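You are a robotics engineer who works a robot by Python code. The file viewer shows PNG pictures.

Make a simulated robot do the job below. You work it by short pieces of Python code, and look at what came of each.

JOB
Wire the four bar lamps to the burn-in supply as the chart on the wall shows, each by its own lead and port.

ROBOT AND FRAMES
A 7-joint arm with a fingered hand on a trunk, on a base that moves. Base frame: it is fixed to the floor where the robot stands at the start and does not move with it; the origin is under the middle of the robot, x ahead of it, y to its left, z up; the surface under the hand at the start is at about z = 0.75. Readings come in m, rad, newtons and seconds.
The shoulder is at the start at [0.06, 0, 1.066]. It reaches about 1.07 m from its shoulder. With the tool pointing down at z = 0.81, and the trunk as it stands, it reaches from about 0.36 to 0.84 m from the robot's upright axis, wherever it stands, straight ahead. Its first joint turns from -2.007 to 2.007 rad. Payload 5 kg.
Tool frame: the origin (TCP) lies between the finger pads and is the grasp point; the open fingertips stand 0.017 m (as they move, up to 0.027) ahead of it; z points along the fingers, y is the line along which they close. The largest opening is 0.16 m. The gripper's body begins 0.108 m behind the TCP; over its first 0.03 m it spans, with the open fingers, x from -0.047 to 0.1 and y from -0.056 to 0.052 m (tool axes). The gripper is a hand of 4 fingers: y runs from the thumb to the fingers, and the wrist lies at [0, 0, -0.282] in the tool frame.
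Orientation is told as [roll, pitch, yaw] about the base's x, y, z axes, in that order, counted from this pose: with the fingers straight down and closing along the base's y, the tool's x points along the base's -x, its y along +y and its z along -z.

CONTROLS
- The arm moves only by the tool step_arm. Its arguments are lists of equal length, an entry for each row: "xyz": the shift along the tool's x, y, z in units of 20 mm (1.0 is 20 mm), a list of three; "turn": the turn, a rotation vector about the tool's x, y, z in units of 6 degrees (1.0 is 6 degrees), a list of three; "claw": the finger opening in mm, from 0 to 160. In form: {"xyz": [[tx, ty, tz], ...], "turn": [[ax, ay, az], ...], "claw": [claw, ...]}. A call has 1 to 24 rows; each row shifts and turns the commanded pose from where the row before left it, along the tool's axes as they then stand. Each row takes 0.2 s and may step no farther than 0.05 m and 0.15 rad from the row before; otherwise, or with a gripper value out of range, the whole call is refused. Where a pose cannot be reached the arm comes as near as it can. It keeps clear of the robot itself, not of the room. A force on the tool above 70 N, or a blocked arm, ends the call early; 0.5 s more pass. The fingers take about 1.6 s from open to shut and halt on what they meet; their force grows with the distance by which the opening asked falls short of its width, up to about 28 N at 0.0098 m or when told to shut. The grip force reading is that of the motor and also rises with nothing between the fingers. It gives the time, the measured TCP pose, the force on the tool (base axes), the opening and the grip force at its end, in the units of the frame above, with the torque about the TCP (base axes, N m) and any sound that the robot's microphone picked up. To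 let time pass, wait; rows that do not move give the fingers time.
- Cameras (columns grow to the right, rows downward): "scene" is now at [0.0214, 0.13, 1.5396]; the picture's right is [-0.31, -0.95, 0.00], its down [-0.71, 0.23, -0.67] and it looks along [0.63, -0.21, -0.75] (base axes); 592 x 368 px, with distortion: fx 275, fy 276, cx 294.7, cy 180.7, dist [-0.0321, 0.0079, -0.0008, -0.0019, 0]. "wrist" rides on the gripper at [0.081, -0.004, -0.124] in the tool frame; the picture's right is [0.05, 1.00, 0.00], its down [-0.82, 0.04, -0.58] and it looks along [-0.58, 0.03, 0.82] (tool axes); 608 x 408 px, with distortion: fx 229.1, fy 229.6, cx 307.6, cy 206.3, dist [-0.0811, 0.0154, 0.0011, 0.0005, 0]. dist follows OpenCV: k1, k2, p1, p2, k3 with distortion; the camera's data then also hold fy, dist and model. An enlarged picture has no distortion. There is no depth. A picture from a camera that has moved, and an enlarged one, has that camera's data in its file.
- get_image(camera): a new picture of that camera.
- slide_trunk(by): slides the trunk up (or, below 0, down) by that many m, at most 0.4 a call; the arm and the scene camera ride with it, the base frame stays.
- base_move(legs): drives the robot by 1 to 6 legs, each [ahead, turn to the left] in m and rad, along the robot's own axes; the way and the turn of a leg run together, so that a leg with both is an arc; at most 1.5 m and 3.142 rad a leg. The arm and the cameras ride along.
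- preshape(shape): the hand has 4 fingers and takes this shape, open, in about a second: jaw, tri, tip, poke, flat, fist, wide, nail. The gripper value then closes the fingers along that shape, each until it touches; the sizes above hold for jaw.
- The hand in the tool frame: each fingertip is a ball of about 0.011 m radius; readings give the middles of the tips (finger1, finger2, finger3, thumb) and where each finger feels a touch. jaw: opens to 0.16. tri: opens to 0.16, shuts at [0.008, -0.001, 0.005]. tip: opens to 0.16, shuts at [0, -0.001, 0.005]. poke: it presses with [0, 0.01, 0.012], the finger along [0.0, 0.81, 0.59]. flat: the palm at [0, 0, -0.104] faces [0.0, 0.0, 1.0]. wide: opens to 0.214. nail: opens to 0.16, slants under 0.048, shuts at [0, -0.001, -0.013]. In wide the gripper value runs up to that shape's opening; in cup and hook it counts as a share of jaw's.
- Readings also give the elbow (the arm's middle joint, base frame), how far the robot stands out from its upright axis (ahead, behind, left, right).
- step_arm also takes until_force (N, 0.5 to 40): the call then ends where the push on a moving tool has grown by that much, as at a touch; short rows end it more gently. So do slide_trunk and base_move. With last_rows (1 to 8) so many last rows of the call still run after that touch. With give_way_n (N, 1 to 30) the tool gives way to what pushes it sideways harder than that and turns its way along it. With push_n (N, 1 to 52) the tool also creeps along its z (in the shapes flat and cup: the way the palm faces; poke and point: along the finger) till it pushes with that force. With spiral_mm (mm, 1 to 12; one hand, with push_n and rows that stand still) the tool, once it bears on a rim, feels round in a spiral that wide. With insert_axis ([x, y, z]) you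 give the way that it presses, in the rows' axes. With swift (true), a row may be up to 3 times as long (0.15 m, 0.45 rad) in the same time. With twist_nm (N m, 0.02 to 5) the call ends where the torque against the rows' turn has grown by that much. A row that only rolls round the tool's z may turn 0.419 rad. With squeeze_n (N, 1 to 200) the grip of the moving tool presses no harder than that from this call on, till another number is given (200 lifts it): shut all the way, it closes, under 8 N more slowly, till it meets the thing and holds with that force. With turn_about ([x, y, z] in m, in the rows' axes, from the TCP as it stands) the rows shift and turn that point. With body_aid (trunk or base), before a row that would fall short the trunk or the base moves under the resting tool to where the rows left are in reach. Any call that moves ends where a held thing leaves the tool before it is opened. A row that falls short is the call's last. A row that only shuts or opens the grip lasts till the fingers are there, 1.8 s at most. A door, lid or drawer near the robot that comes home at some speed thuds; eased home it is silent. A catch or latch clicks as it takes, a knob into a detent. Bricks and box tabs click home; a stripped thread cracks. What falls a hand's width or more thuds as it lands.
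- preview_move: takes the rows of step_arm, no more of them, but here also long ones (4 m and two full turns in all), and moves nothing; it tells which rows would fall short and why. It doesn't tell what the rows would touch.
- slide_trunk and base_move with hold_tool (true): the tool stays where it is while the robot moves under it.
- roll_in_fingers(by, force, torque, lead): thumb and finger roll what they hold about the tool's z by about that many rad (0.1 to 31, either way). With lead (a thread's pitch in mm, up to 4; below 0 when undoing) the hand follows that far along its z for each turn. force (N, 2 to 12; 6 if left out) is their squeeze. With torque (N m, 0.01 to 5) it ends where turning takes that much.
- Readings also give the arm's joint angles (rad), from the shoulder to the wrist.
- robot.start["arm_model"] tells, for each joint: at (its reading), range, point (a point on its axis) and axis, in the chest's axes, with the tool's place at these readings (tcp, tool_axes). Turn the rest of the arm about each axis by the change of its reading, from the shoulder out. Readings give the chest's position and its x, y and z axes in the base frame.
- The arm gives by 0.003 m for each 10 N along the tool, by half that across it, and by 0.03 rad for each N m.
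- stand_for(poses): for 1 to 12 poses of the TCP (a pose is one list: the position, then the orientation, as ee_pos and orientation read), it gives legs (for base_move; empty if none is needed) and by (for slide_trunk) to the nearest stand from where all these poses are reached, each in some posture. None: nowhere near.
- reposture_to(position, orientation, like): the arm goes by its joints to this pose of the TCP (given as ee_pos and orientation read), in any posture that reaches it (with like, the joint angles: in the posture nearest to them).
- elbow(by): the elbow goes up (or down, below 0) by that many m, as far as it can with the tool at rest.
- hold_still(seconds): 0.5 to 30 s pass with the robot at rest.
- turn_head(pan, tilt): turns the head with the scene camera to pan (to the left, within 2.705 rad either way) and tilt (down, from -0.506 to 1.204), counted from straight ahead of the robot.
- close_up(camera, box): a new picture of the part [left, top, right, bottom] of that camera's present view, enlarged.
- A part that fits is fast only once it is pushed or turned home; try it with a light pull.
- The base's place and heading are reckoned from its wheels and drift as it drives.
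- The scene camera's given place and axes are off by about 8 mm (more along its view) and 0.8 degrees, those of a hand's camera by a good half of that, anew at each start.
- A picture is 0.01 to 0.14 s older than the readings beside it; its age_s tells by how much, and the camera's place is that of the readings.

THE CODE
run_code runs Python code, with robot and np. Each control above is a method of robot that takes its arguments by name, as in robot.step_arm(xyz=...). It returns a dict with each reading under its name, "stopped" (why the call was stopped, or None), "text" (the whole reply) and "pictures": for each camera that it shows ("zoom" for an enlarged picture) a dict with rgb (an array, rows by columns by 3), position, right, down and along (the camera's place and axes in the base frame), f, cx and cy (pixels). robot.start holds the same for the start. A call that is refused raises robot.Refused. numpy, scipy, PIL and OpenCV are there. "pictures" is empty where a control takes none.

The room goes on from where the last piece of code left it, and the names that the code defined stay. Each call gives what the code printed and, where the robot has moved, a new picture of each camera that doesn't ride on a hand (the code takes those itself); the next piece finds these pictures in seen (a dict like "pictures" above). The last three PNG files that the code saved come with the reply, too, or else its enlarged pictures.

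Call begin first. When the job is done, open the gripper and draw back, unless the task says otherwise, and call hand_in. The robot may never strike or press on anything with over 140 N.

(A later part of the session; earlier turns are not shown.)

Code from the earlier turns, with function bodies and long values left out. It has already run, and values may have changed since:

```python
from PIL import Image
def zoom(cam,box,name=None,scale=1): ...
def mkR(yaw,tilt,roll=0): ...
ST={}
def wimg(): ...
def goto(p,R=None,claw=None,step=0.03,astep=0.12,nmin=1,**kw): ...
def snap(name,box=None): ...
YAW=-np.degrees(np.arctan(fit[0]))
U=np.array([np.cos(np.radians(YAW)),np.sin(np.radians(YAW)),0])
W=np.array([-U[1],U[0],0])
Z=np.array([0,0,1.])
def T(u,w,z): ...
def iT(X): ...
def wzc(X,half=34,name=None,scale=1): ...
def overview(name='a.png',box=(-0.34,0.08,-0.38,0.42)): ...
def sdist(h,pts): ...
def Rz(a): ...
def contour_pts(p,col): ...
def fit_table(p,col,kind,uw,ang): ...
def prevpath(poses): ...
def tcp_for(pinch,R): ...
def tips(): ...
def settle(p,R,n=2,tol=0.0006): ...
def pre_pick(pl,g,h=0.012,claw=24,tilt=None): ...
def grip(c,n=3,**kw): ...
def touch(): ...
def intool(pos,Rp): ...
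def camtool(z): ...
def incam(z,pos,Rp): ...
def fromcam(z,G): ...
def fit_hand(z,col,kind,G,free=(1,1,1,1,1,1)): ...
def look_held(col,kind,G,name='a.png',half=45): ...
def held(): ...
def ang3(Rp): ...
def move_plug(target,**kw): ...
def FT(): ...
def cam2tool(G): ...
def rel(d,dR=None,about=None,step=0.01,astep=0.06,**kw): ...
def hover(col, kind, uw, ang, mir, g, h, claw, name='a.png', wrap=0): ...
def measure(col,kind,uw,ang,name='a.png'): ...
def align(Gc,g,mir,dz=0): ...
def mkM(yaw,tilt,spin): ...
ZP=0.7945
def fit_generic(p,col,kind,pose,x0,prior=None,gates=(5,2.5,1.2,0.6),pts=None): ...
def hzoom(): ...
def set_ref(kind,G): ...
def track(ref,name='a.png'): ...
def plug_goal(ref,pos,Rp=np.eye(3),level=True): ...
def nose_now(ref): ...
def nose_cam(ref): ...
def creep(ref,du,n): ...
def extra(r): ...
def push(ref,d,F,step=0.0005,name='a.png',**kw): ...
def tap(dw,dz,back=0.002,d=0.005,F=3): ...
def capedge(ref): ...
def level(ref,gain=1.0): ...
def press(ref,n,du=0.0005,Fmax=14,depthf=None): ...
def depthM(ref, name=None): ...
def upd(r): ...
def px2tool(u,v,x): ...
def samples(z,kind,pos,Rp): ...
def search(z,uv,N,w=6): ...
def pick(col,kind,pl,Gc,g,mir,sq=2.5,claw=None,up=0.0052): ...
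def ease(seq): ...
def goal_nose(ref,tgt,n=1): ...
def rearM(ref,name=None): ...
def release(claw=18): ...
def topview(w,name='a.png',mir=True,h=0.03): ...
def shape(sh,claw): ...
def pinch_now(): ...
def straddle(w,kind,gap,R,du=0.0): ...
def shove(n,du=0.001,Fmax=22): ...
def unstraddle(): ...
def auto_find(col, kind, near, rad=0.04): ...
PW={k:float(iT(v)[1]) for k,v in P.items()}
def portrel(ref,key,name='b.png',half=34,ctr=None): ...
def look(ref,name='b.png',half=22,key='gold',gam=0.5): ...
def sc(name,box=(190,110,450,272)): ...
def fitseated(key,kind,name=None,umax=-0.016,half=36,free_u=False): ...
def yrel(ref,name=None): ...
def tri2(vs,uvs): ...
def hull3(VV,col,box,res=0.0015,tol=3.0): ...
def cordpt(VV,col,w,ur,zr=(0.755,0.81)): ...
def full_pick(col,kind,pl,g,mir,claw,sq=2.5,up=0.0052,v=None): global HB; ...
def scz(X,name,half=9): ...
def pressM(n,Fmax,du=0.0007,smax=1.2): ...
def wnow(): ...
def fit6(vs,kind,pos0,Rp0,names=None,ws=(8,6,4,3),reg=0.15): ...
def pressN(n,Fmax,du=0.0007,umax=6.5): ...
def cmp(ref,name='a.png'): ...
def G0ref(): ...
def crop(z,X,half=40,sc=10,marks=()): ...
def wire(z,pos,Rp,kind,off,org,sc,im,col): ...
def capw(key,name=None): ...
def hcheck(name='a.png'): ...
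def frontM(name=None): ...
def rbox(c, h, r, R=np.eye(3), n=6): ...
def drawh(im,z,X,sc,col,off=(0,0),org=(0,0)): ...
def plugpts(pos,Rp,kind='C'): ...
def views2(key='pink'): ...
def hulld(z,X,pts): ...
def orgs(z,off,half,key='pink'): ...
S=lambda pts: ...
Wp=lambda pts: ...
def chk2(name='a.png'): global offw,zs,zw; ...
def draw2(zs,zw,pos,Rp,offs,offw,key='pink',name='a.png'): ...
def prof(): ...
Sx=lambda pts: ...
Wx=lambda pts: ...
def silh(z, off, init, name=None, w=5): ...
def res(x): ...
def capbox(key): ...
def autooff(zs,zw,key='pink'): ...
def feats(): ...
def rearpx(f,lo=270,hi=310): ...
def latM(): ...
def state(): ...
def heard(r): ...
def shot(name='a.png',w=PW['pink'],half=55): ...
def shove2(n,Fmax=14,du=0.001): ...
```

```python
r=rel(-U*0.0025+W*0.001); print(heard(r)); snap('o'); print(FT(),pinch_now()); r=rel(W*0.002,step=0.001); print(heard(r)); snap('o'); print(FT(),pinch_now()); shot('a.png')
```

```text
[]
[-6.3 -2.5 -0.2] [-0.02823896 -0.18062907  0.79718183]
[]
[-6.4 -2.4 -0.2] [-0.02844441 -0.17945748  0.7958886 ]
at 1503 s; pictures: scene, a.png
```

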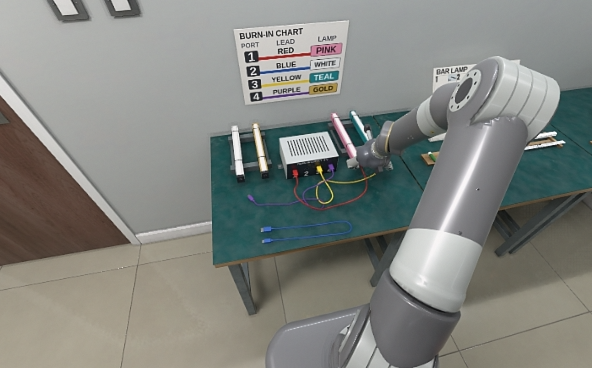

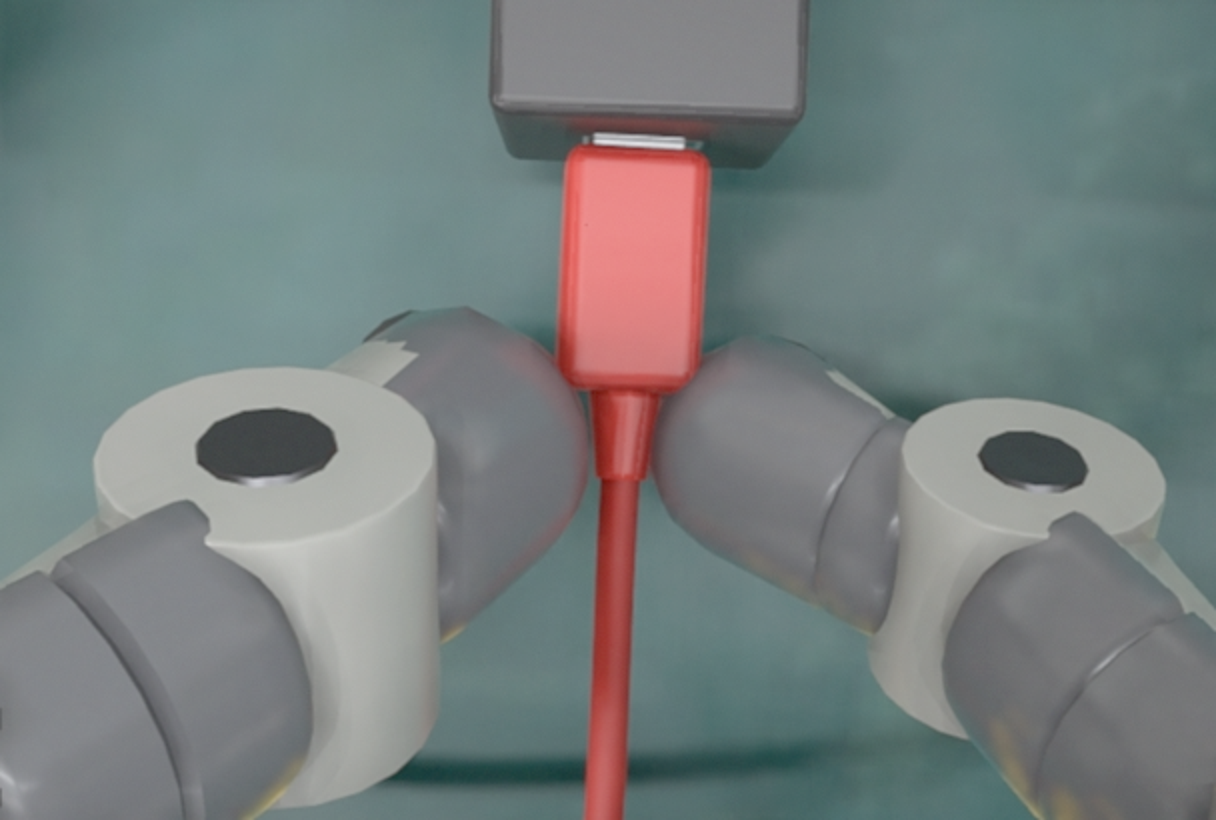

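```python
print(touch(),ST['r']['fingertips'],ST['r']['ft_torque'])
shove2(5,12.5,0.0009); shot('a.png'); z=wimg(); Image.fromarray(z['rgb']).resize((1216,816),Image.BICUBIC).save('b.png')
```

```text
['touch: [-, [0.0041, 0.0084, 0.0093], -, [0.0051, -0.0044, 0.0065]]'] [[0.0298, 0.1089, -0.0023], [0.0009, 0.0143, 0.006], [-0.0296, 0.1089, -0.0037], [0.0001, -0.015, 0.0043]] [-0.01, 0.03, -0.06]
0 F [-7.4 -1.5 -0.1] [ -28.2 -179.7  795.7] 0.0063 []
1 F [-7.9 -1.4  0.3] [ -28.2 -179.7  795.7] 0.0063 []
2 F [-8.6 -1.3  0.1] [ -27.7 -179.5  795.8] 0.0063 []
3 F [-10.5  -1.8   0.2] [ -27.1 -179.1  796.7] 0.0056 []
4 F [-10.8  -1.4   0.7] [ -26.  -179.   795.9] 0.0065 []
at 1508 s; pictures: scene, a.png, b.png
```

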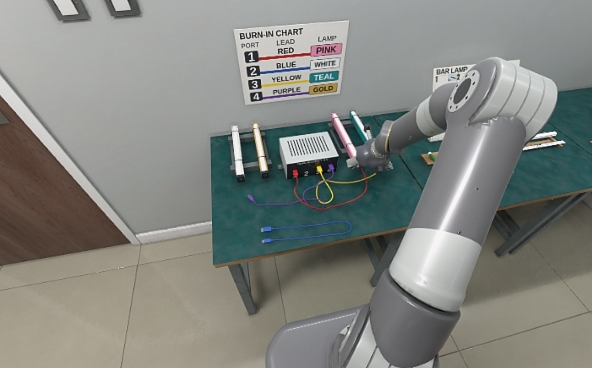

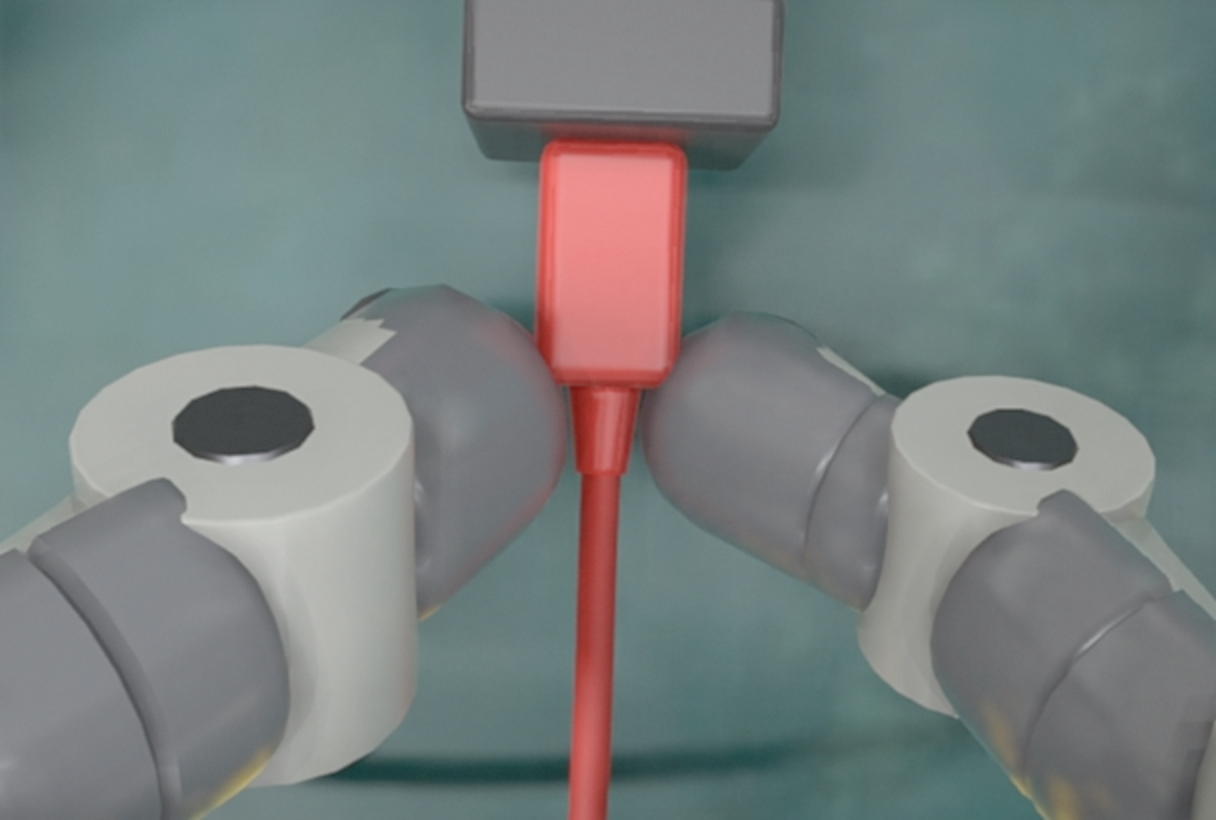

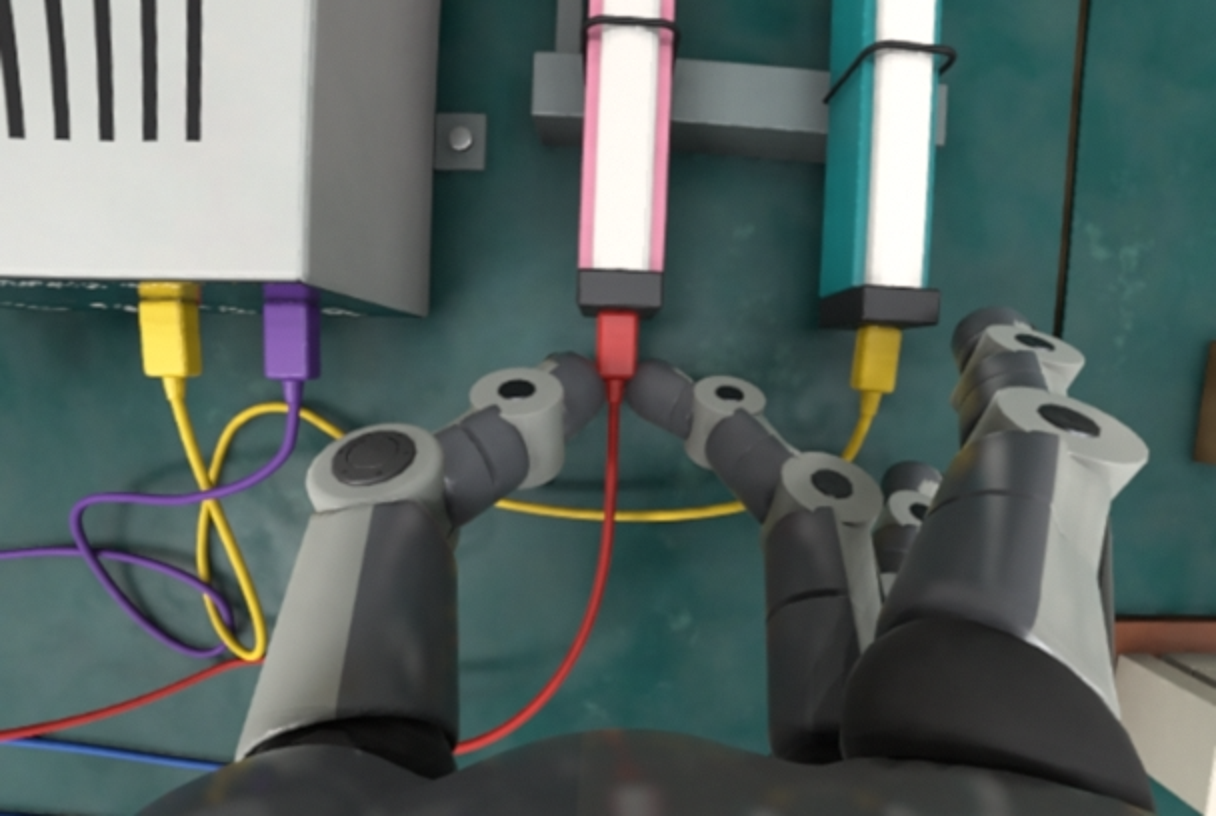

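```python
shove2(1,12.5,0.0009)
r=rel(-U*0.005,step=0.002); print(heard(r)); grip(20,4); snap('o'); print(FT(),touch()); shot('a.png')
r=rel(-U*0.003+Z*0.05,step=0.008,until_force=3); print(heard(r))
r=goto(T(-0.12,-0.1,0.92),mkR(YAW-180,0),step=0.02)
print(prevpath([(T(-0.14,0.0,0.95),mkR(YAW-90,0)),(T(-0.17,0.05,0.97),mkR(YAW,0))]))
```

```text
0 F [-13.5  -1.2   1.5] [ -26.4 -179.7  796. ] 0.0069 []
[]
[ 0.1 -0.2  0.4] []
[]
[3, 6]every row is in reach
fingertips at the last pose, as now bent (base frame): [[0.607, 0.044, 0.984], [0.626, -0.064, 0.963], [0.666, 0.038, 0.984], [0.621, -0.106, 0.965]]
at 1517 s; pictures: scene, a.png
```

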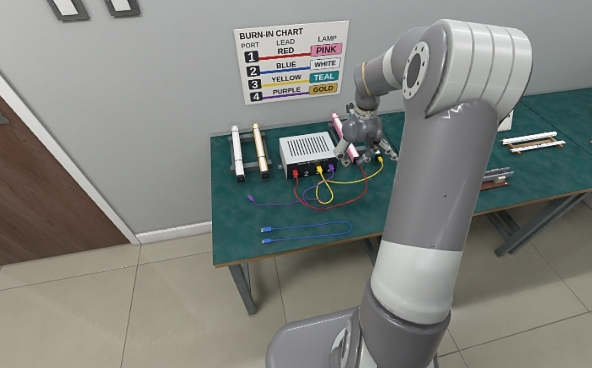

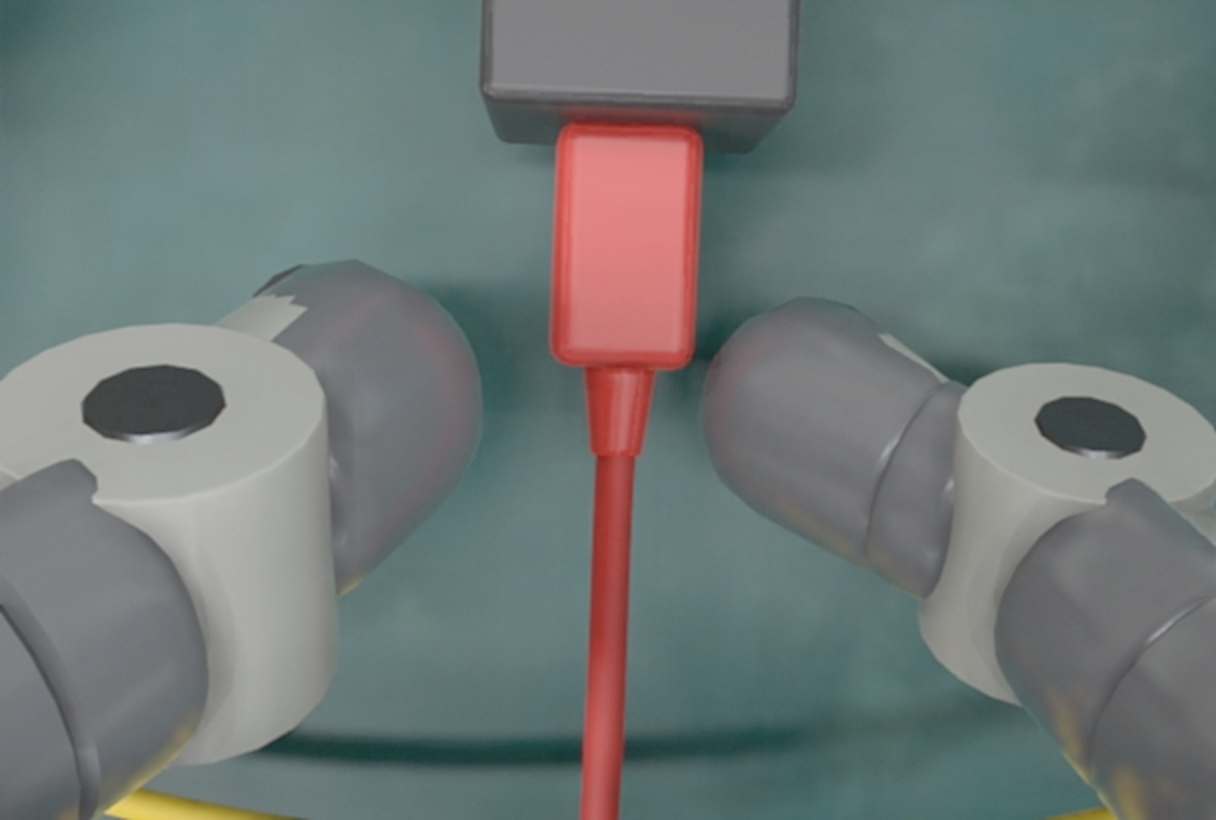

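```python
goto(T(-0.14,0.0,0.95),mkR(YAW-90,0),step=0.03); goto(T(-0.15,0.1,0.97),mkR(YAW,0),step=0.03); shape('nail',160); snap('o')
overview('a.png',None) if False else None
z=wimg(); Image.fromarray(z['rgb']).resize((1216,816),Image.BICUBIC).save('b.png')
s=robot.get_image(camera='scene')['pictures']['scene']; z=zoom('scene',[205,125,395,255]); Image.fromarray(z['rgb']).resize((1184,810),Image.BICUBIC).save('c.png')
try: overview('a.png')
except Exception as e: print(e)
```

```text
at 1525 s; pictures: scene, b.png, c.png, a.png
```

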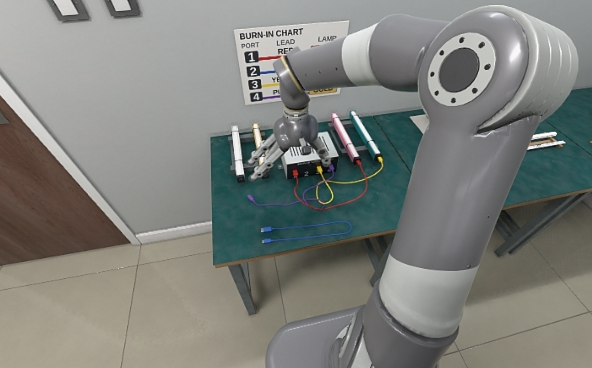

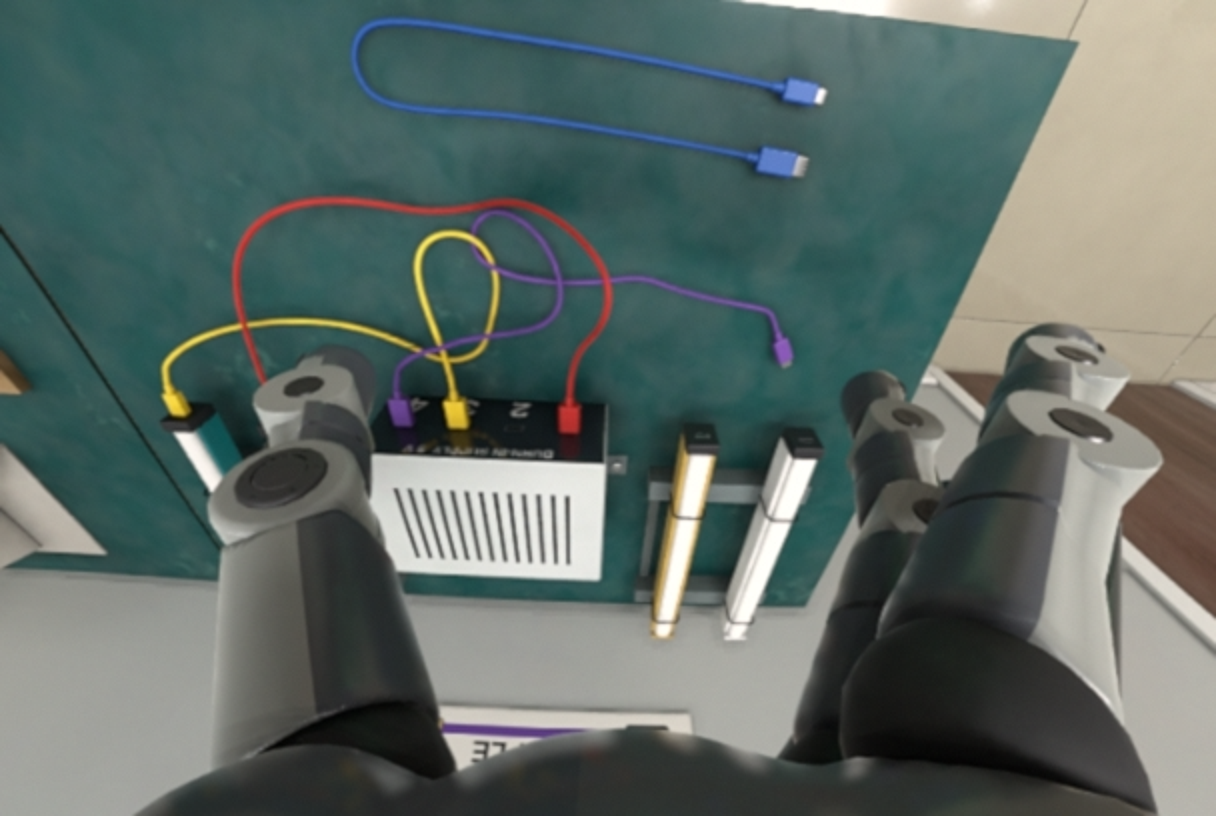

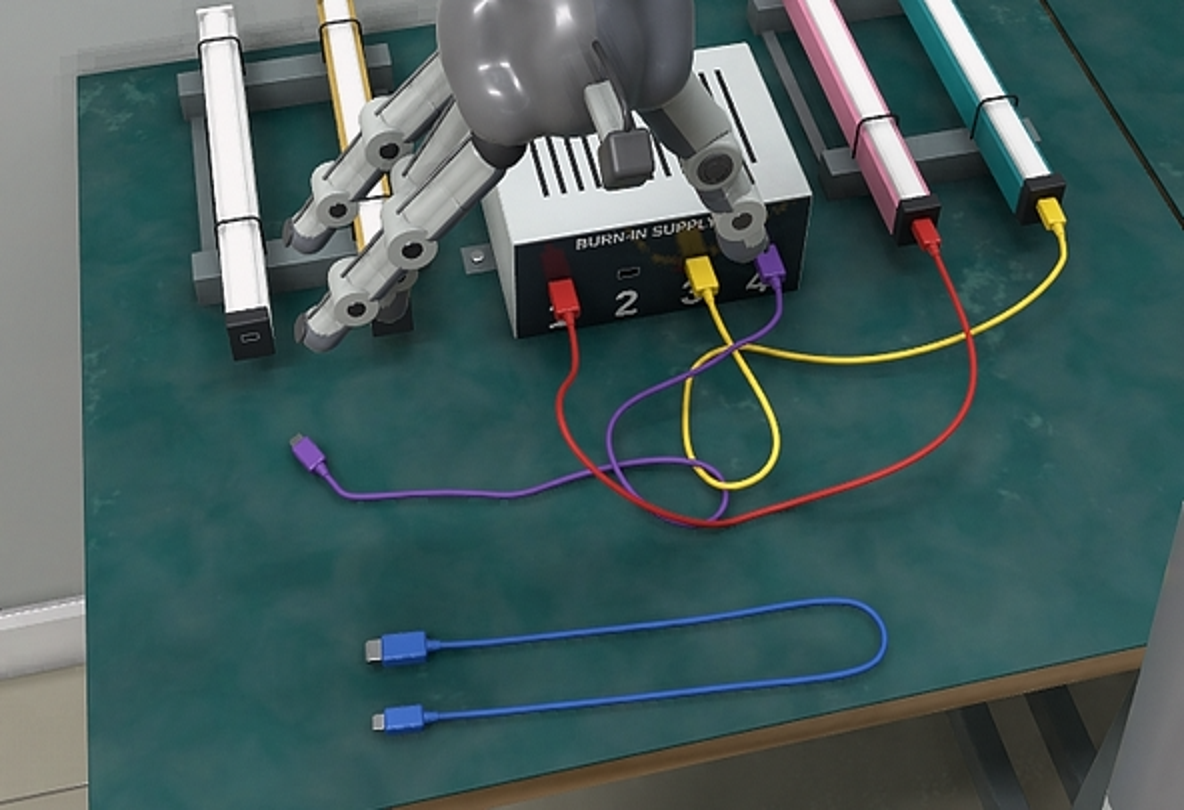

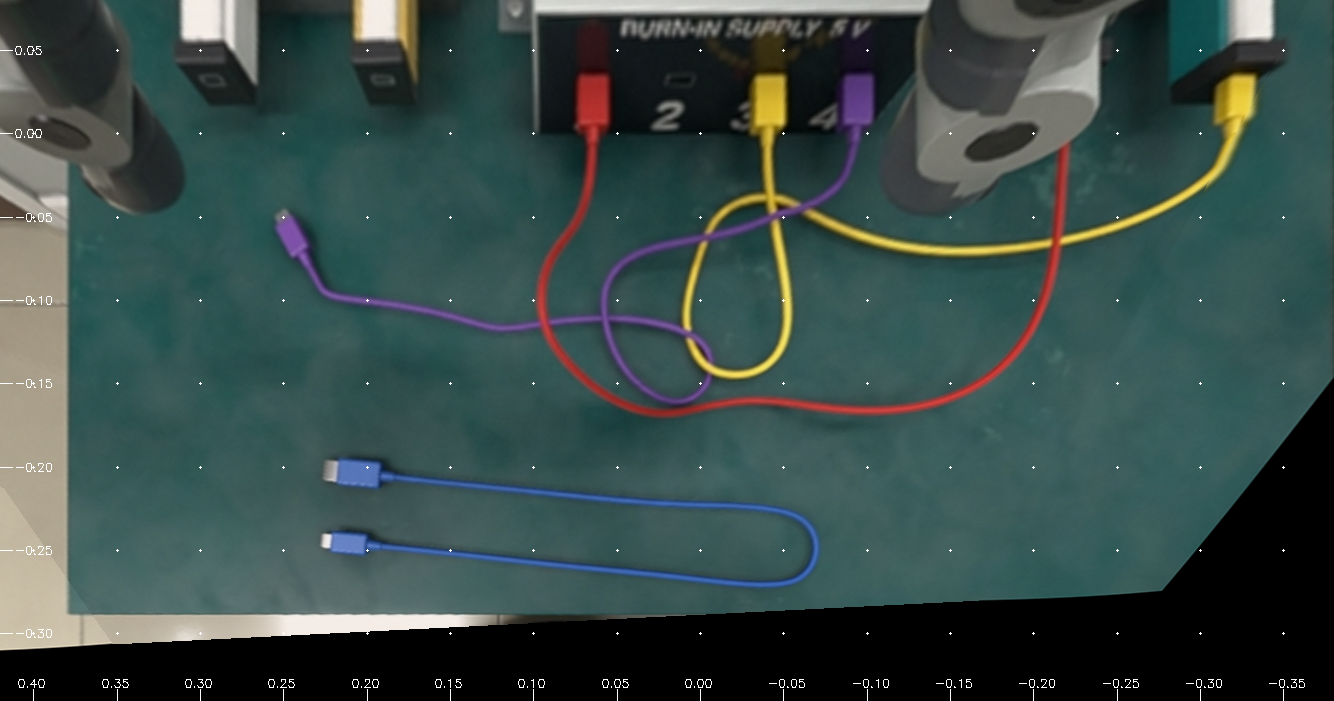

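```python
goto(T(-0.2,0.19,0.88),mkR(YAW+85,0),claw=20,step=0.03)
pl,Gc=hover('blue','A',np.array([-0.202,0.217]),85,False,0.0185,0.03,20,'b.png')
print(FT())
```

```text
blue A front at [-0.2037  0.2183  0.7537] ang 84.4 n 504 rms 0.17
[-0.1 -0.  -0. ]
at 1531 s; pictures: scene, b.png
```

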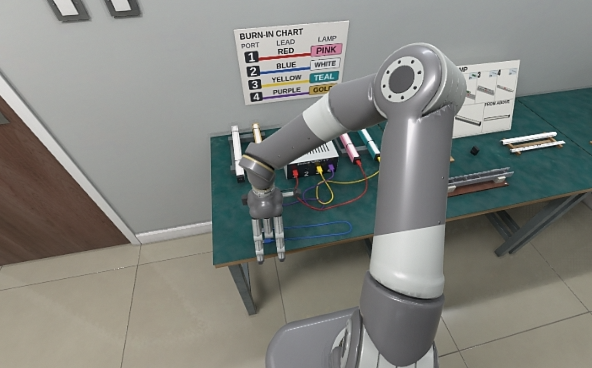

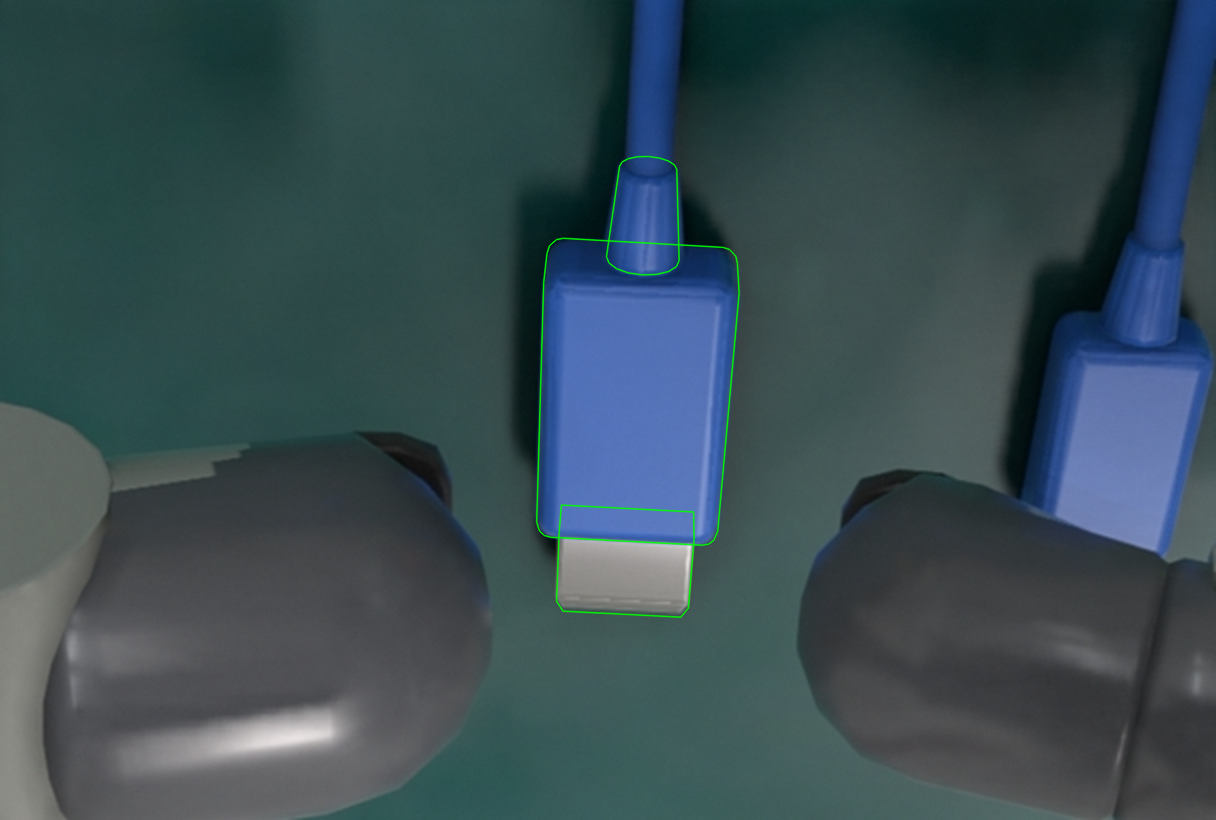

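```python
REF=full_pick('blue','A',pl,0.0185,False,20,sq=2.6,up=0.0045)
```

```text
blue A front at [-0.2024  0.2169  0.7537] ang 84.2 n 533 rms 0.15
align mm [-0.1 -1.6 17.4] dyaw -0.1
blue A front at [-0.203   0.2166  0.7537] ang 84.4 n 553 rms 0.14
align mm [-0.1 -1.7  8.6] dyaw -0.1
STOP stopped in row 14: the force on the tool changed by as much as was asked; the commanded pose now lies on the row's line, as far along as the tool got
t 1536.8 p [0.605, 0.0685, 0.7527] o [-0.1 -0.2 78.4] F [1.3, -0.2, 2.8] T [0.02, 0.06, -0.01] w 0.0204 gf 0.1 stop stopped in row 14: the force on the tool changed by as much as was asked; the commanded pose now lies on the row's line, as far along as the tool got
['touch: [-, [0.0004, 0.0335, -0.0051], -, -]']
t 1540.0 p [0.603, 0.069, 0.7534] o [-0.2 -0.2 78.4] F [-1.6, -0.1, 0.8] T [0.0, 0.01, 0.01] w 0.0091 gf 2.7 stop None
[[0.0306, 0.1136, -0.0052], [-0.0002, 0.014, -0.0121], [-0.03, 0.1131, -0.0063], [-0.0007, -0.0182, -0.0133]] ['touch: [-, [0.0, 0.007, -0.0025], -, [0.0005, -0.0089, -0.0024]]']
blue A front at [-0.2037  0.2172  0.7537] ang 84.4 n 408 rms 0.22
in tool [-17.8  -1.3  -0.5]
at 1540 s; pictures: scene, a.png
```

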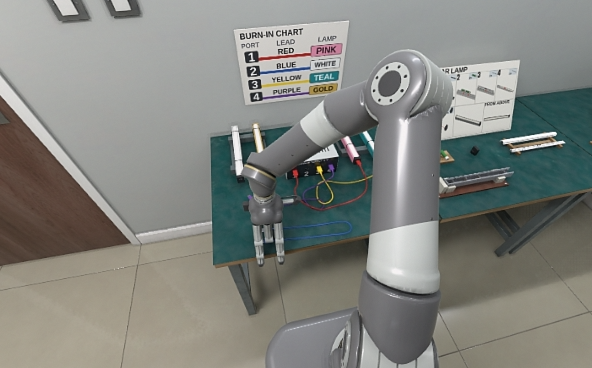

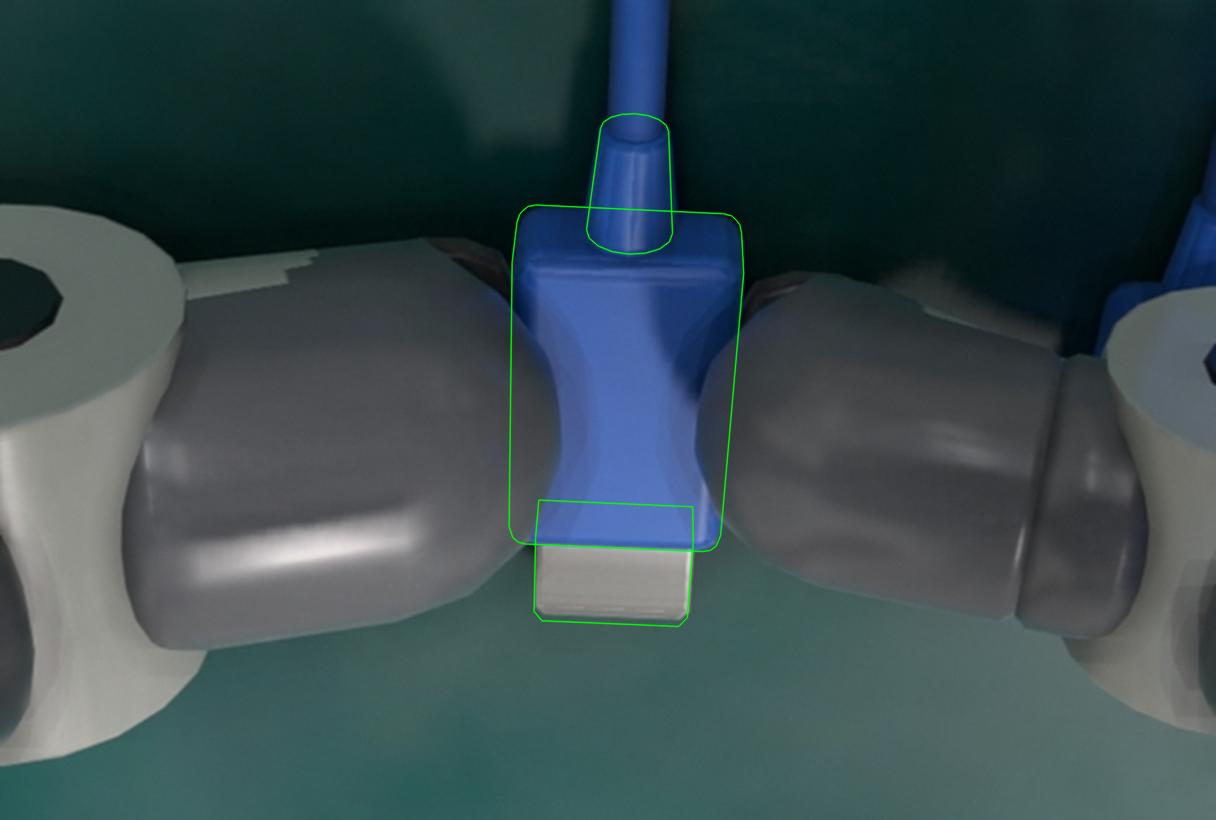

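```python
RG=G0ref(); ease([3.5])
rel(Z*0.015,step=0.004); snap('o'); track(REF,None)
for (u,w,z,h) in [(-0.195,0.21,0.80,80),(-0.16,0.17,0.83,45),(-0.11,0.10,0.845,15),(-0.06,0.04,0.85,0)]:
    p,R=plug_goal(RG,T(u,w,z),Rz(np.radians(h))); r=goto(p,R,step=0.01,astep=0.08,until_force=4)
    snap('o'); track(REF,None); print(FT(),ST['r']['grip_width'])
    if r['stopped']: break
cmp(REF,'a.png'); z=zoom('scene',[205,125,395,255]); Image.fromarray(z['rgb']).resize((1184,810),Image.BICUBIC).save('c.png')
z=wimg(); Image.fromarray(z['rgb']).resize((1216,816),Image.BICUBIC).save('b.png')
```

```text
slip [ 0.34 -0.08 -0.73 -0.33 -0.19 -0.11] n 105 mad px 0.23 | plug [-0.2014  0.219   0.7685] [-0.4 -0.2 84.3]
slip [ 0.75 -0.   -1.31 -0.78 -0.37  0.15] n 105 mad px 0.02 | plug [-0.1954  0.2116  0.7977] [-0.4 -0.1 80.1]
[-0.   0.2 -0.5] 0.0085
slip [ 0.67  0.   -1.21 -0.53 -0.1   0.19] n 105 mad px 0.05 | plug [-0.1579  0.1692  0.829 ] [-0.4 -0.3 45.1]
[ 0.  -0.2  0.1] 0.0085
slip [ 0.78 -0.03 -1.42 -1.   -0.75 -0.25] n 105 mad px 0.24 | plug [-0.1109  0.0993  0.8423] [-1.2 -0.7 14.9]
[ 0.1 -0.2 -0.3] 0.0085
slip [ 0.58  0.   -0.99 -0.92 -0.64 -0.13] n 105 mad px 0.23 | plug [-0.0608  0.0407  0.8505] [-0.8 -0.4 -0.4]
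[-0.   0.  -0.1] 0.0085
[(np.float64(30.1), 6), (np.float64(34.0), 5), (np.float64(92.5), 6), (np.float64(95.6), 7), (np.float64(103.4), 12), (np.float64(111.4), 4), (np.float64(265.0), 5), (np.float64(269.0), 35), (np.float64(307.2), 4), (np.float64(310.4), 17)]
[(np.float64(26.8), 4), (np.float64(32.4), 4), (np.float64(90.6), 6), (np.float64(95.9), 4), (np.float64(102.2), 10), (np.float64(106.4), 5), (np.float64(112.5), 6), (np.float64(267.8), 25), (np.float64(310.2), 55)]
at 1556 s; pictures: scene, a.png, c.png, b.png
```

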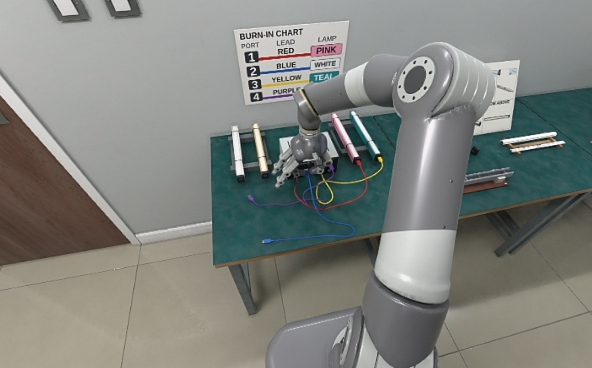

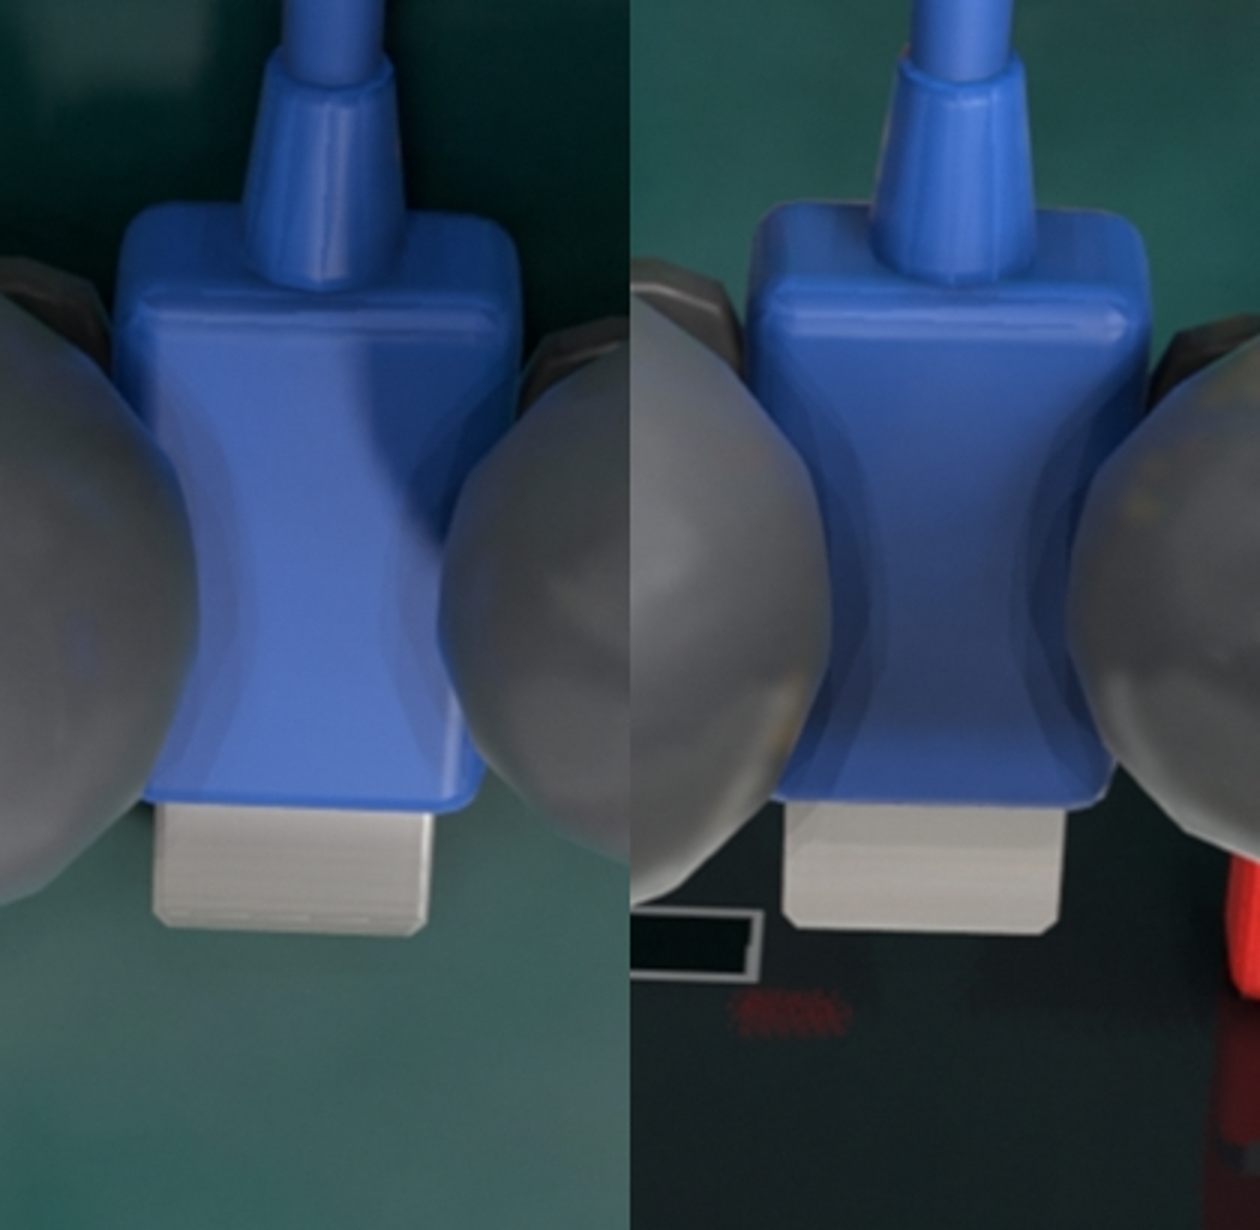

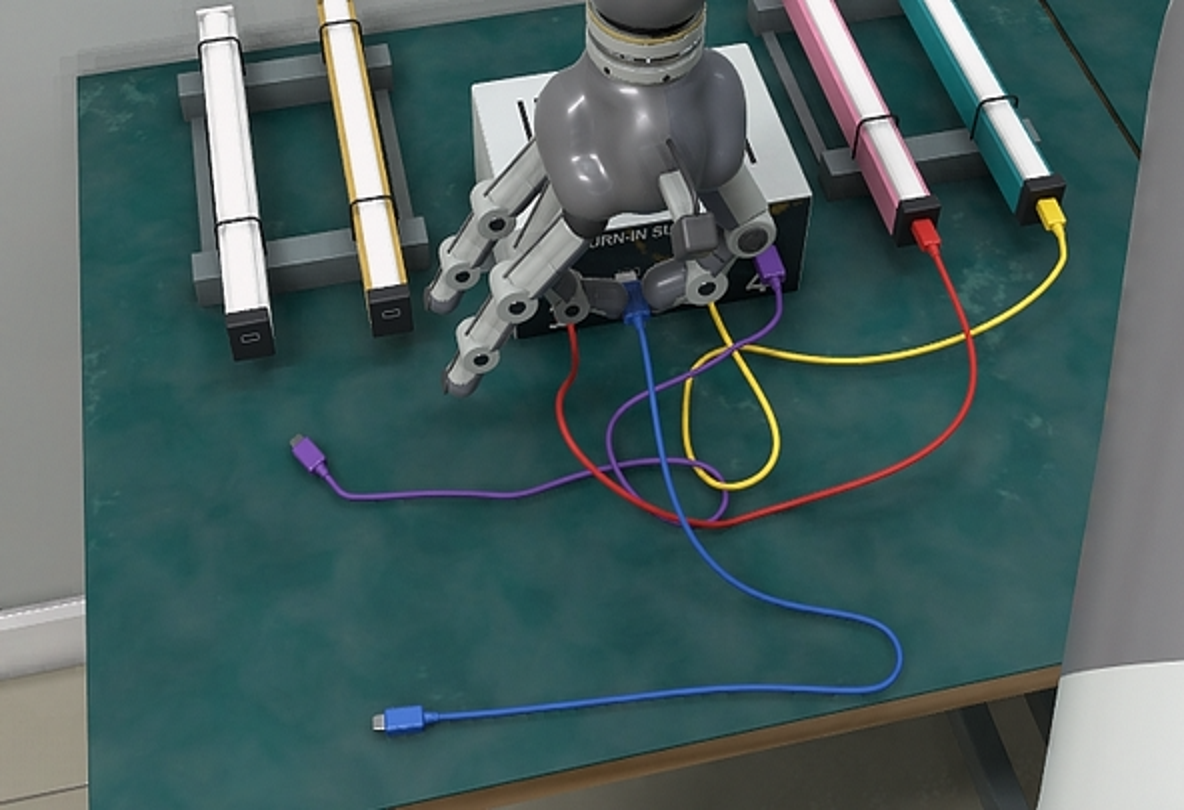

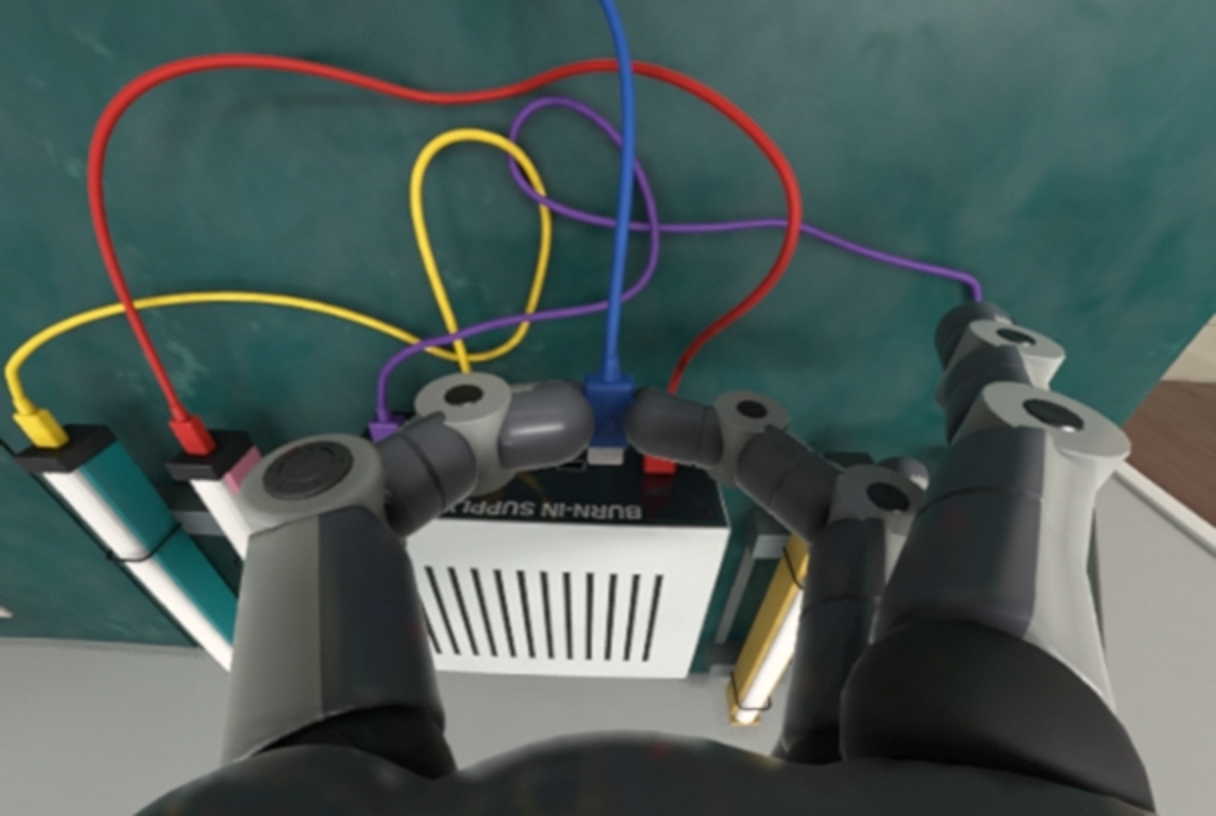

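```python
ease([2.6]); 
p,R=plug_goal(RG,T(-0.028,PW['p2']+0.002,0.83),np.eye(3)); r=goto(p,R,step=0.01,until_force=3)
p,R=plug_goal(RG,T(-0.026,PW['p2']+0.002,ZP+0.001),np.eye(3)); r=goto(p,R,step=0.004,until_force=2.5); snap('o'); print(FT(),touch(),ST['r']['fingertips'])
if not r['stopped']:
    r=rel(U*0.011,step=0.002,until_force=2); snap('o'); print(FT(),touch())
track(REF,None); print(nose_now(RG),nose_cam(RG)); look(REF,'a.png',26,'p2')
z=wimg(); Image.fromarray(z['rgb']).resize((1216,816),Image.BICUBIC).save('b.png'); scz(T(-0.015,0.05,ZP+0.01),'c.png',28)
```

```text
[ 0.6  0.2 -0.5] ['touch: [-, [-0.0006, 0.007, -0.0032], -, [-0.0005, -0.0086, -0.0009]]'] [[0.0298, 0.1104, -0.0043], [-0.0002, 0.014, -0.0121], [-0.0306, 0.1114, -0.0045], [-0.0007, -0.0182, -0.0133]]
[-0.1 -0.2 -0.4] ['touch: [-, [0.0008, 0.0077, -0.004], -, [0.0007, -0.0084, -0.0018]]']
slip [ 0.18 -0.01 -0.41 -1.27 -0.53 -0.11] n 105 mad px 0.23 | plug [-0.0161  0.0266  0.7967] [-1.2 -0.7  0.1]
[-0.00565282  0.02665437  0.79650752] [-0.00731879  0.02664617  0.79692329]
at 1563 s; pictures: scene, a.png, b.png, c.png
```

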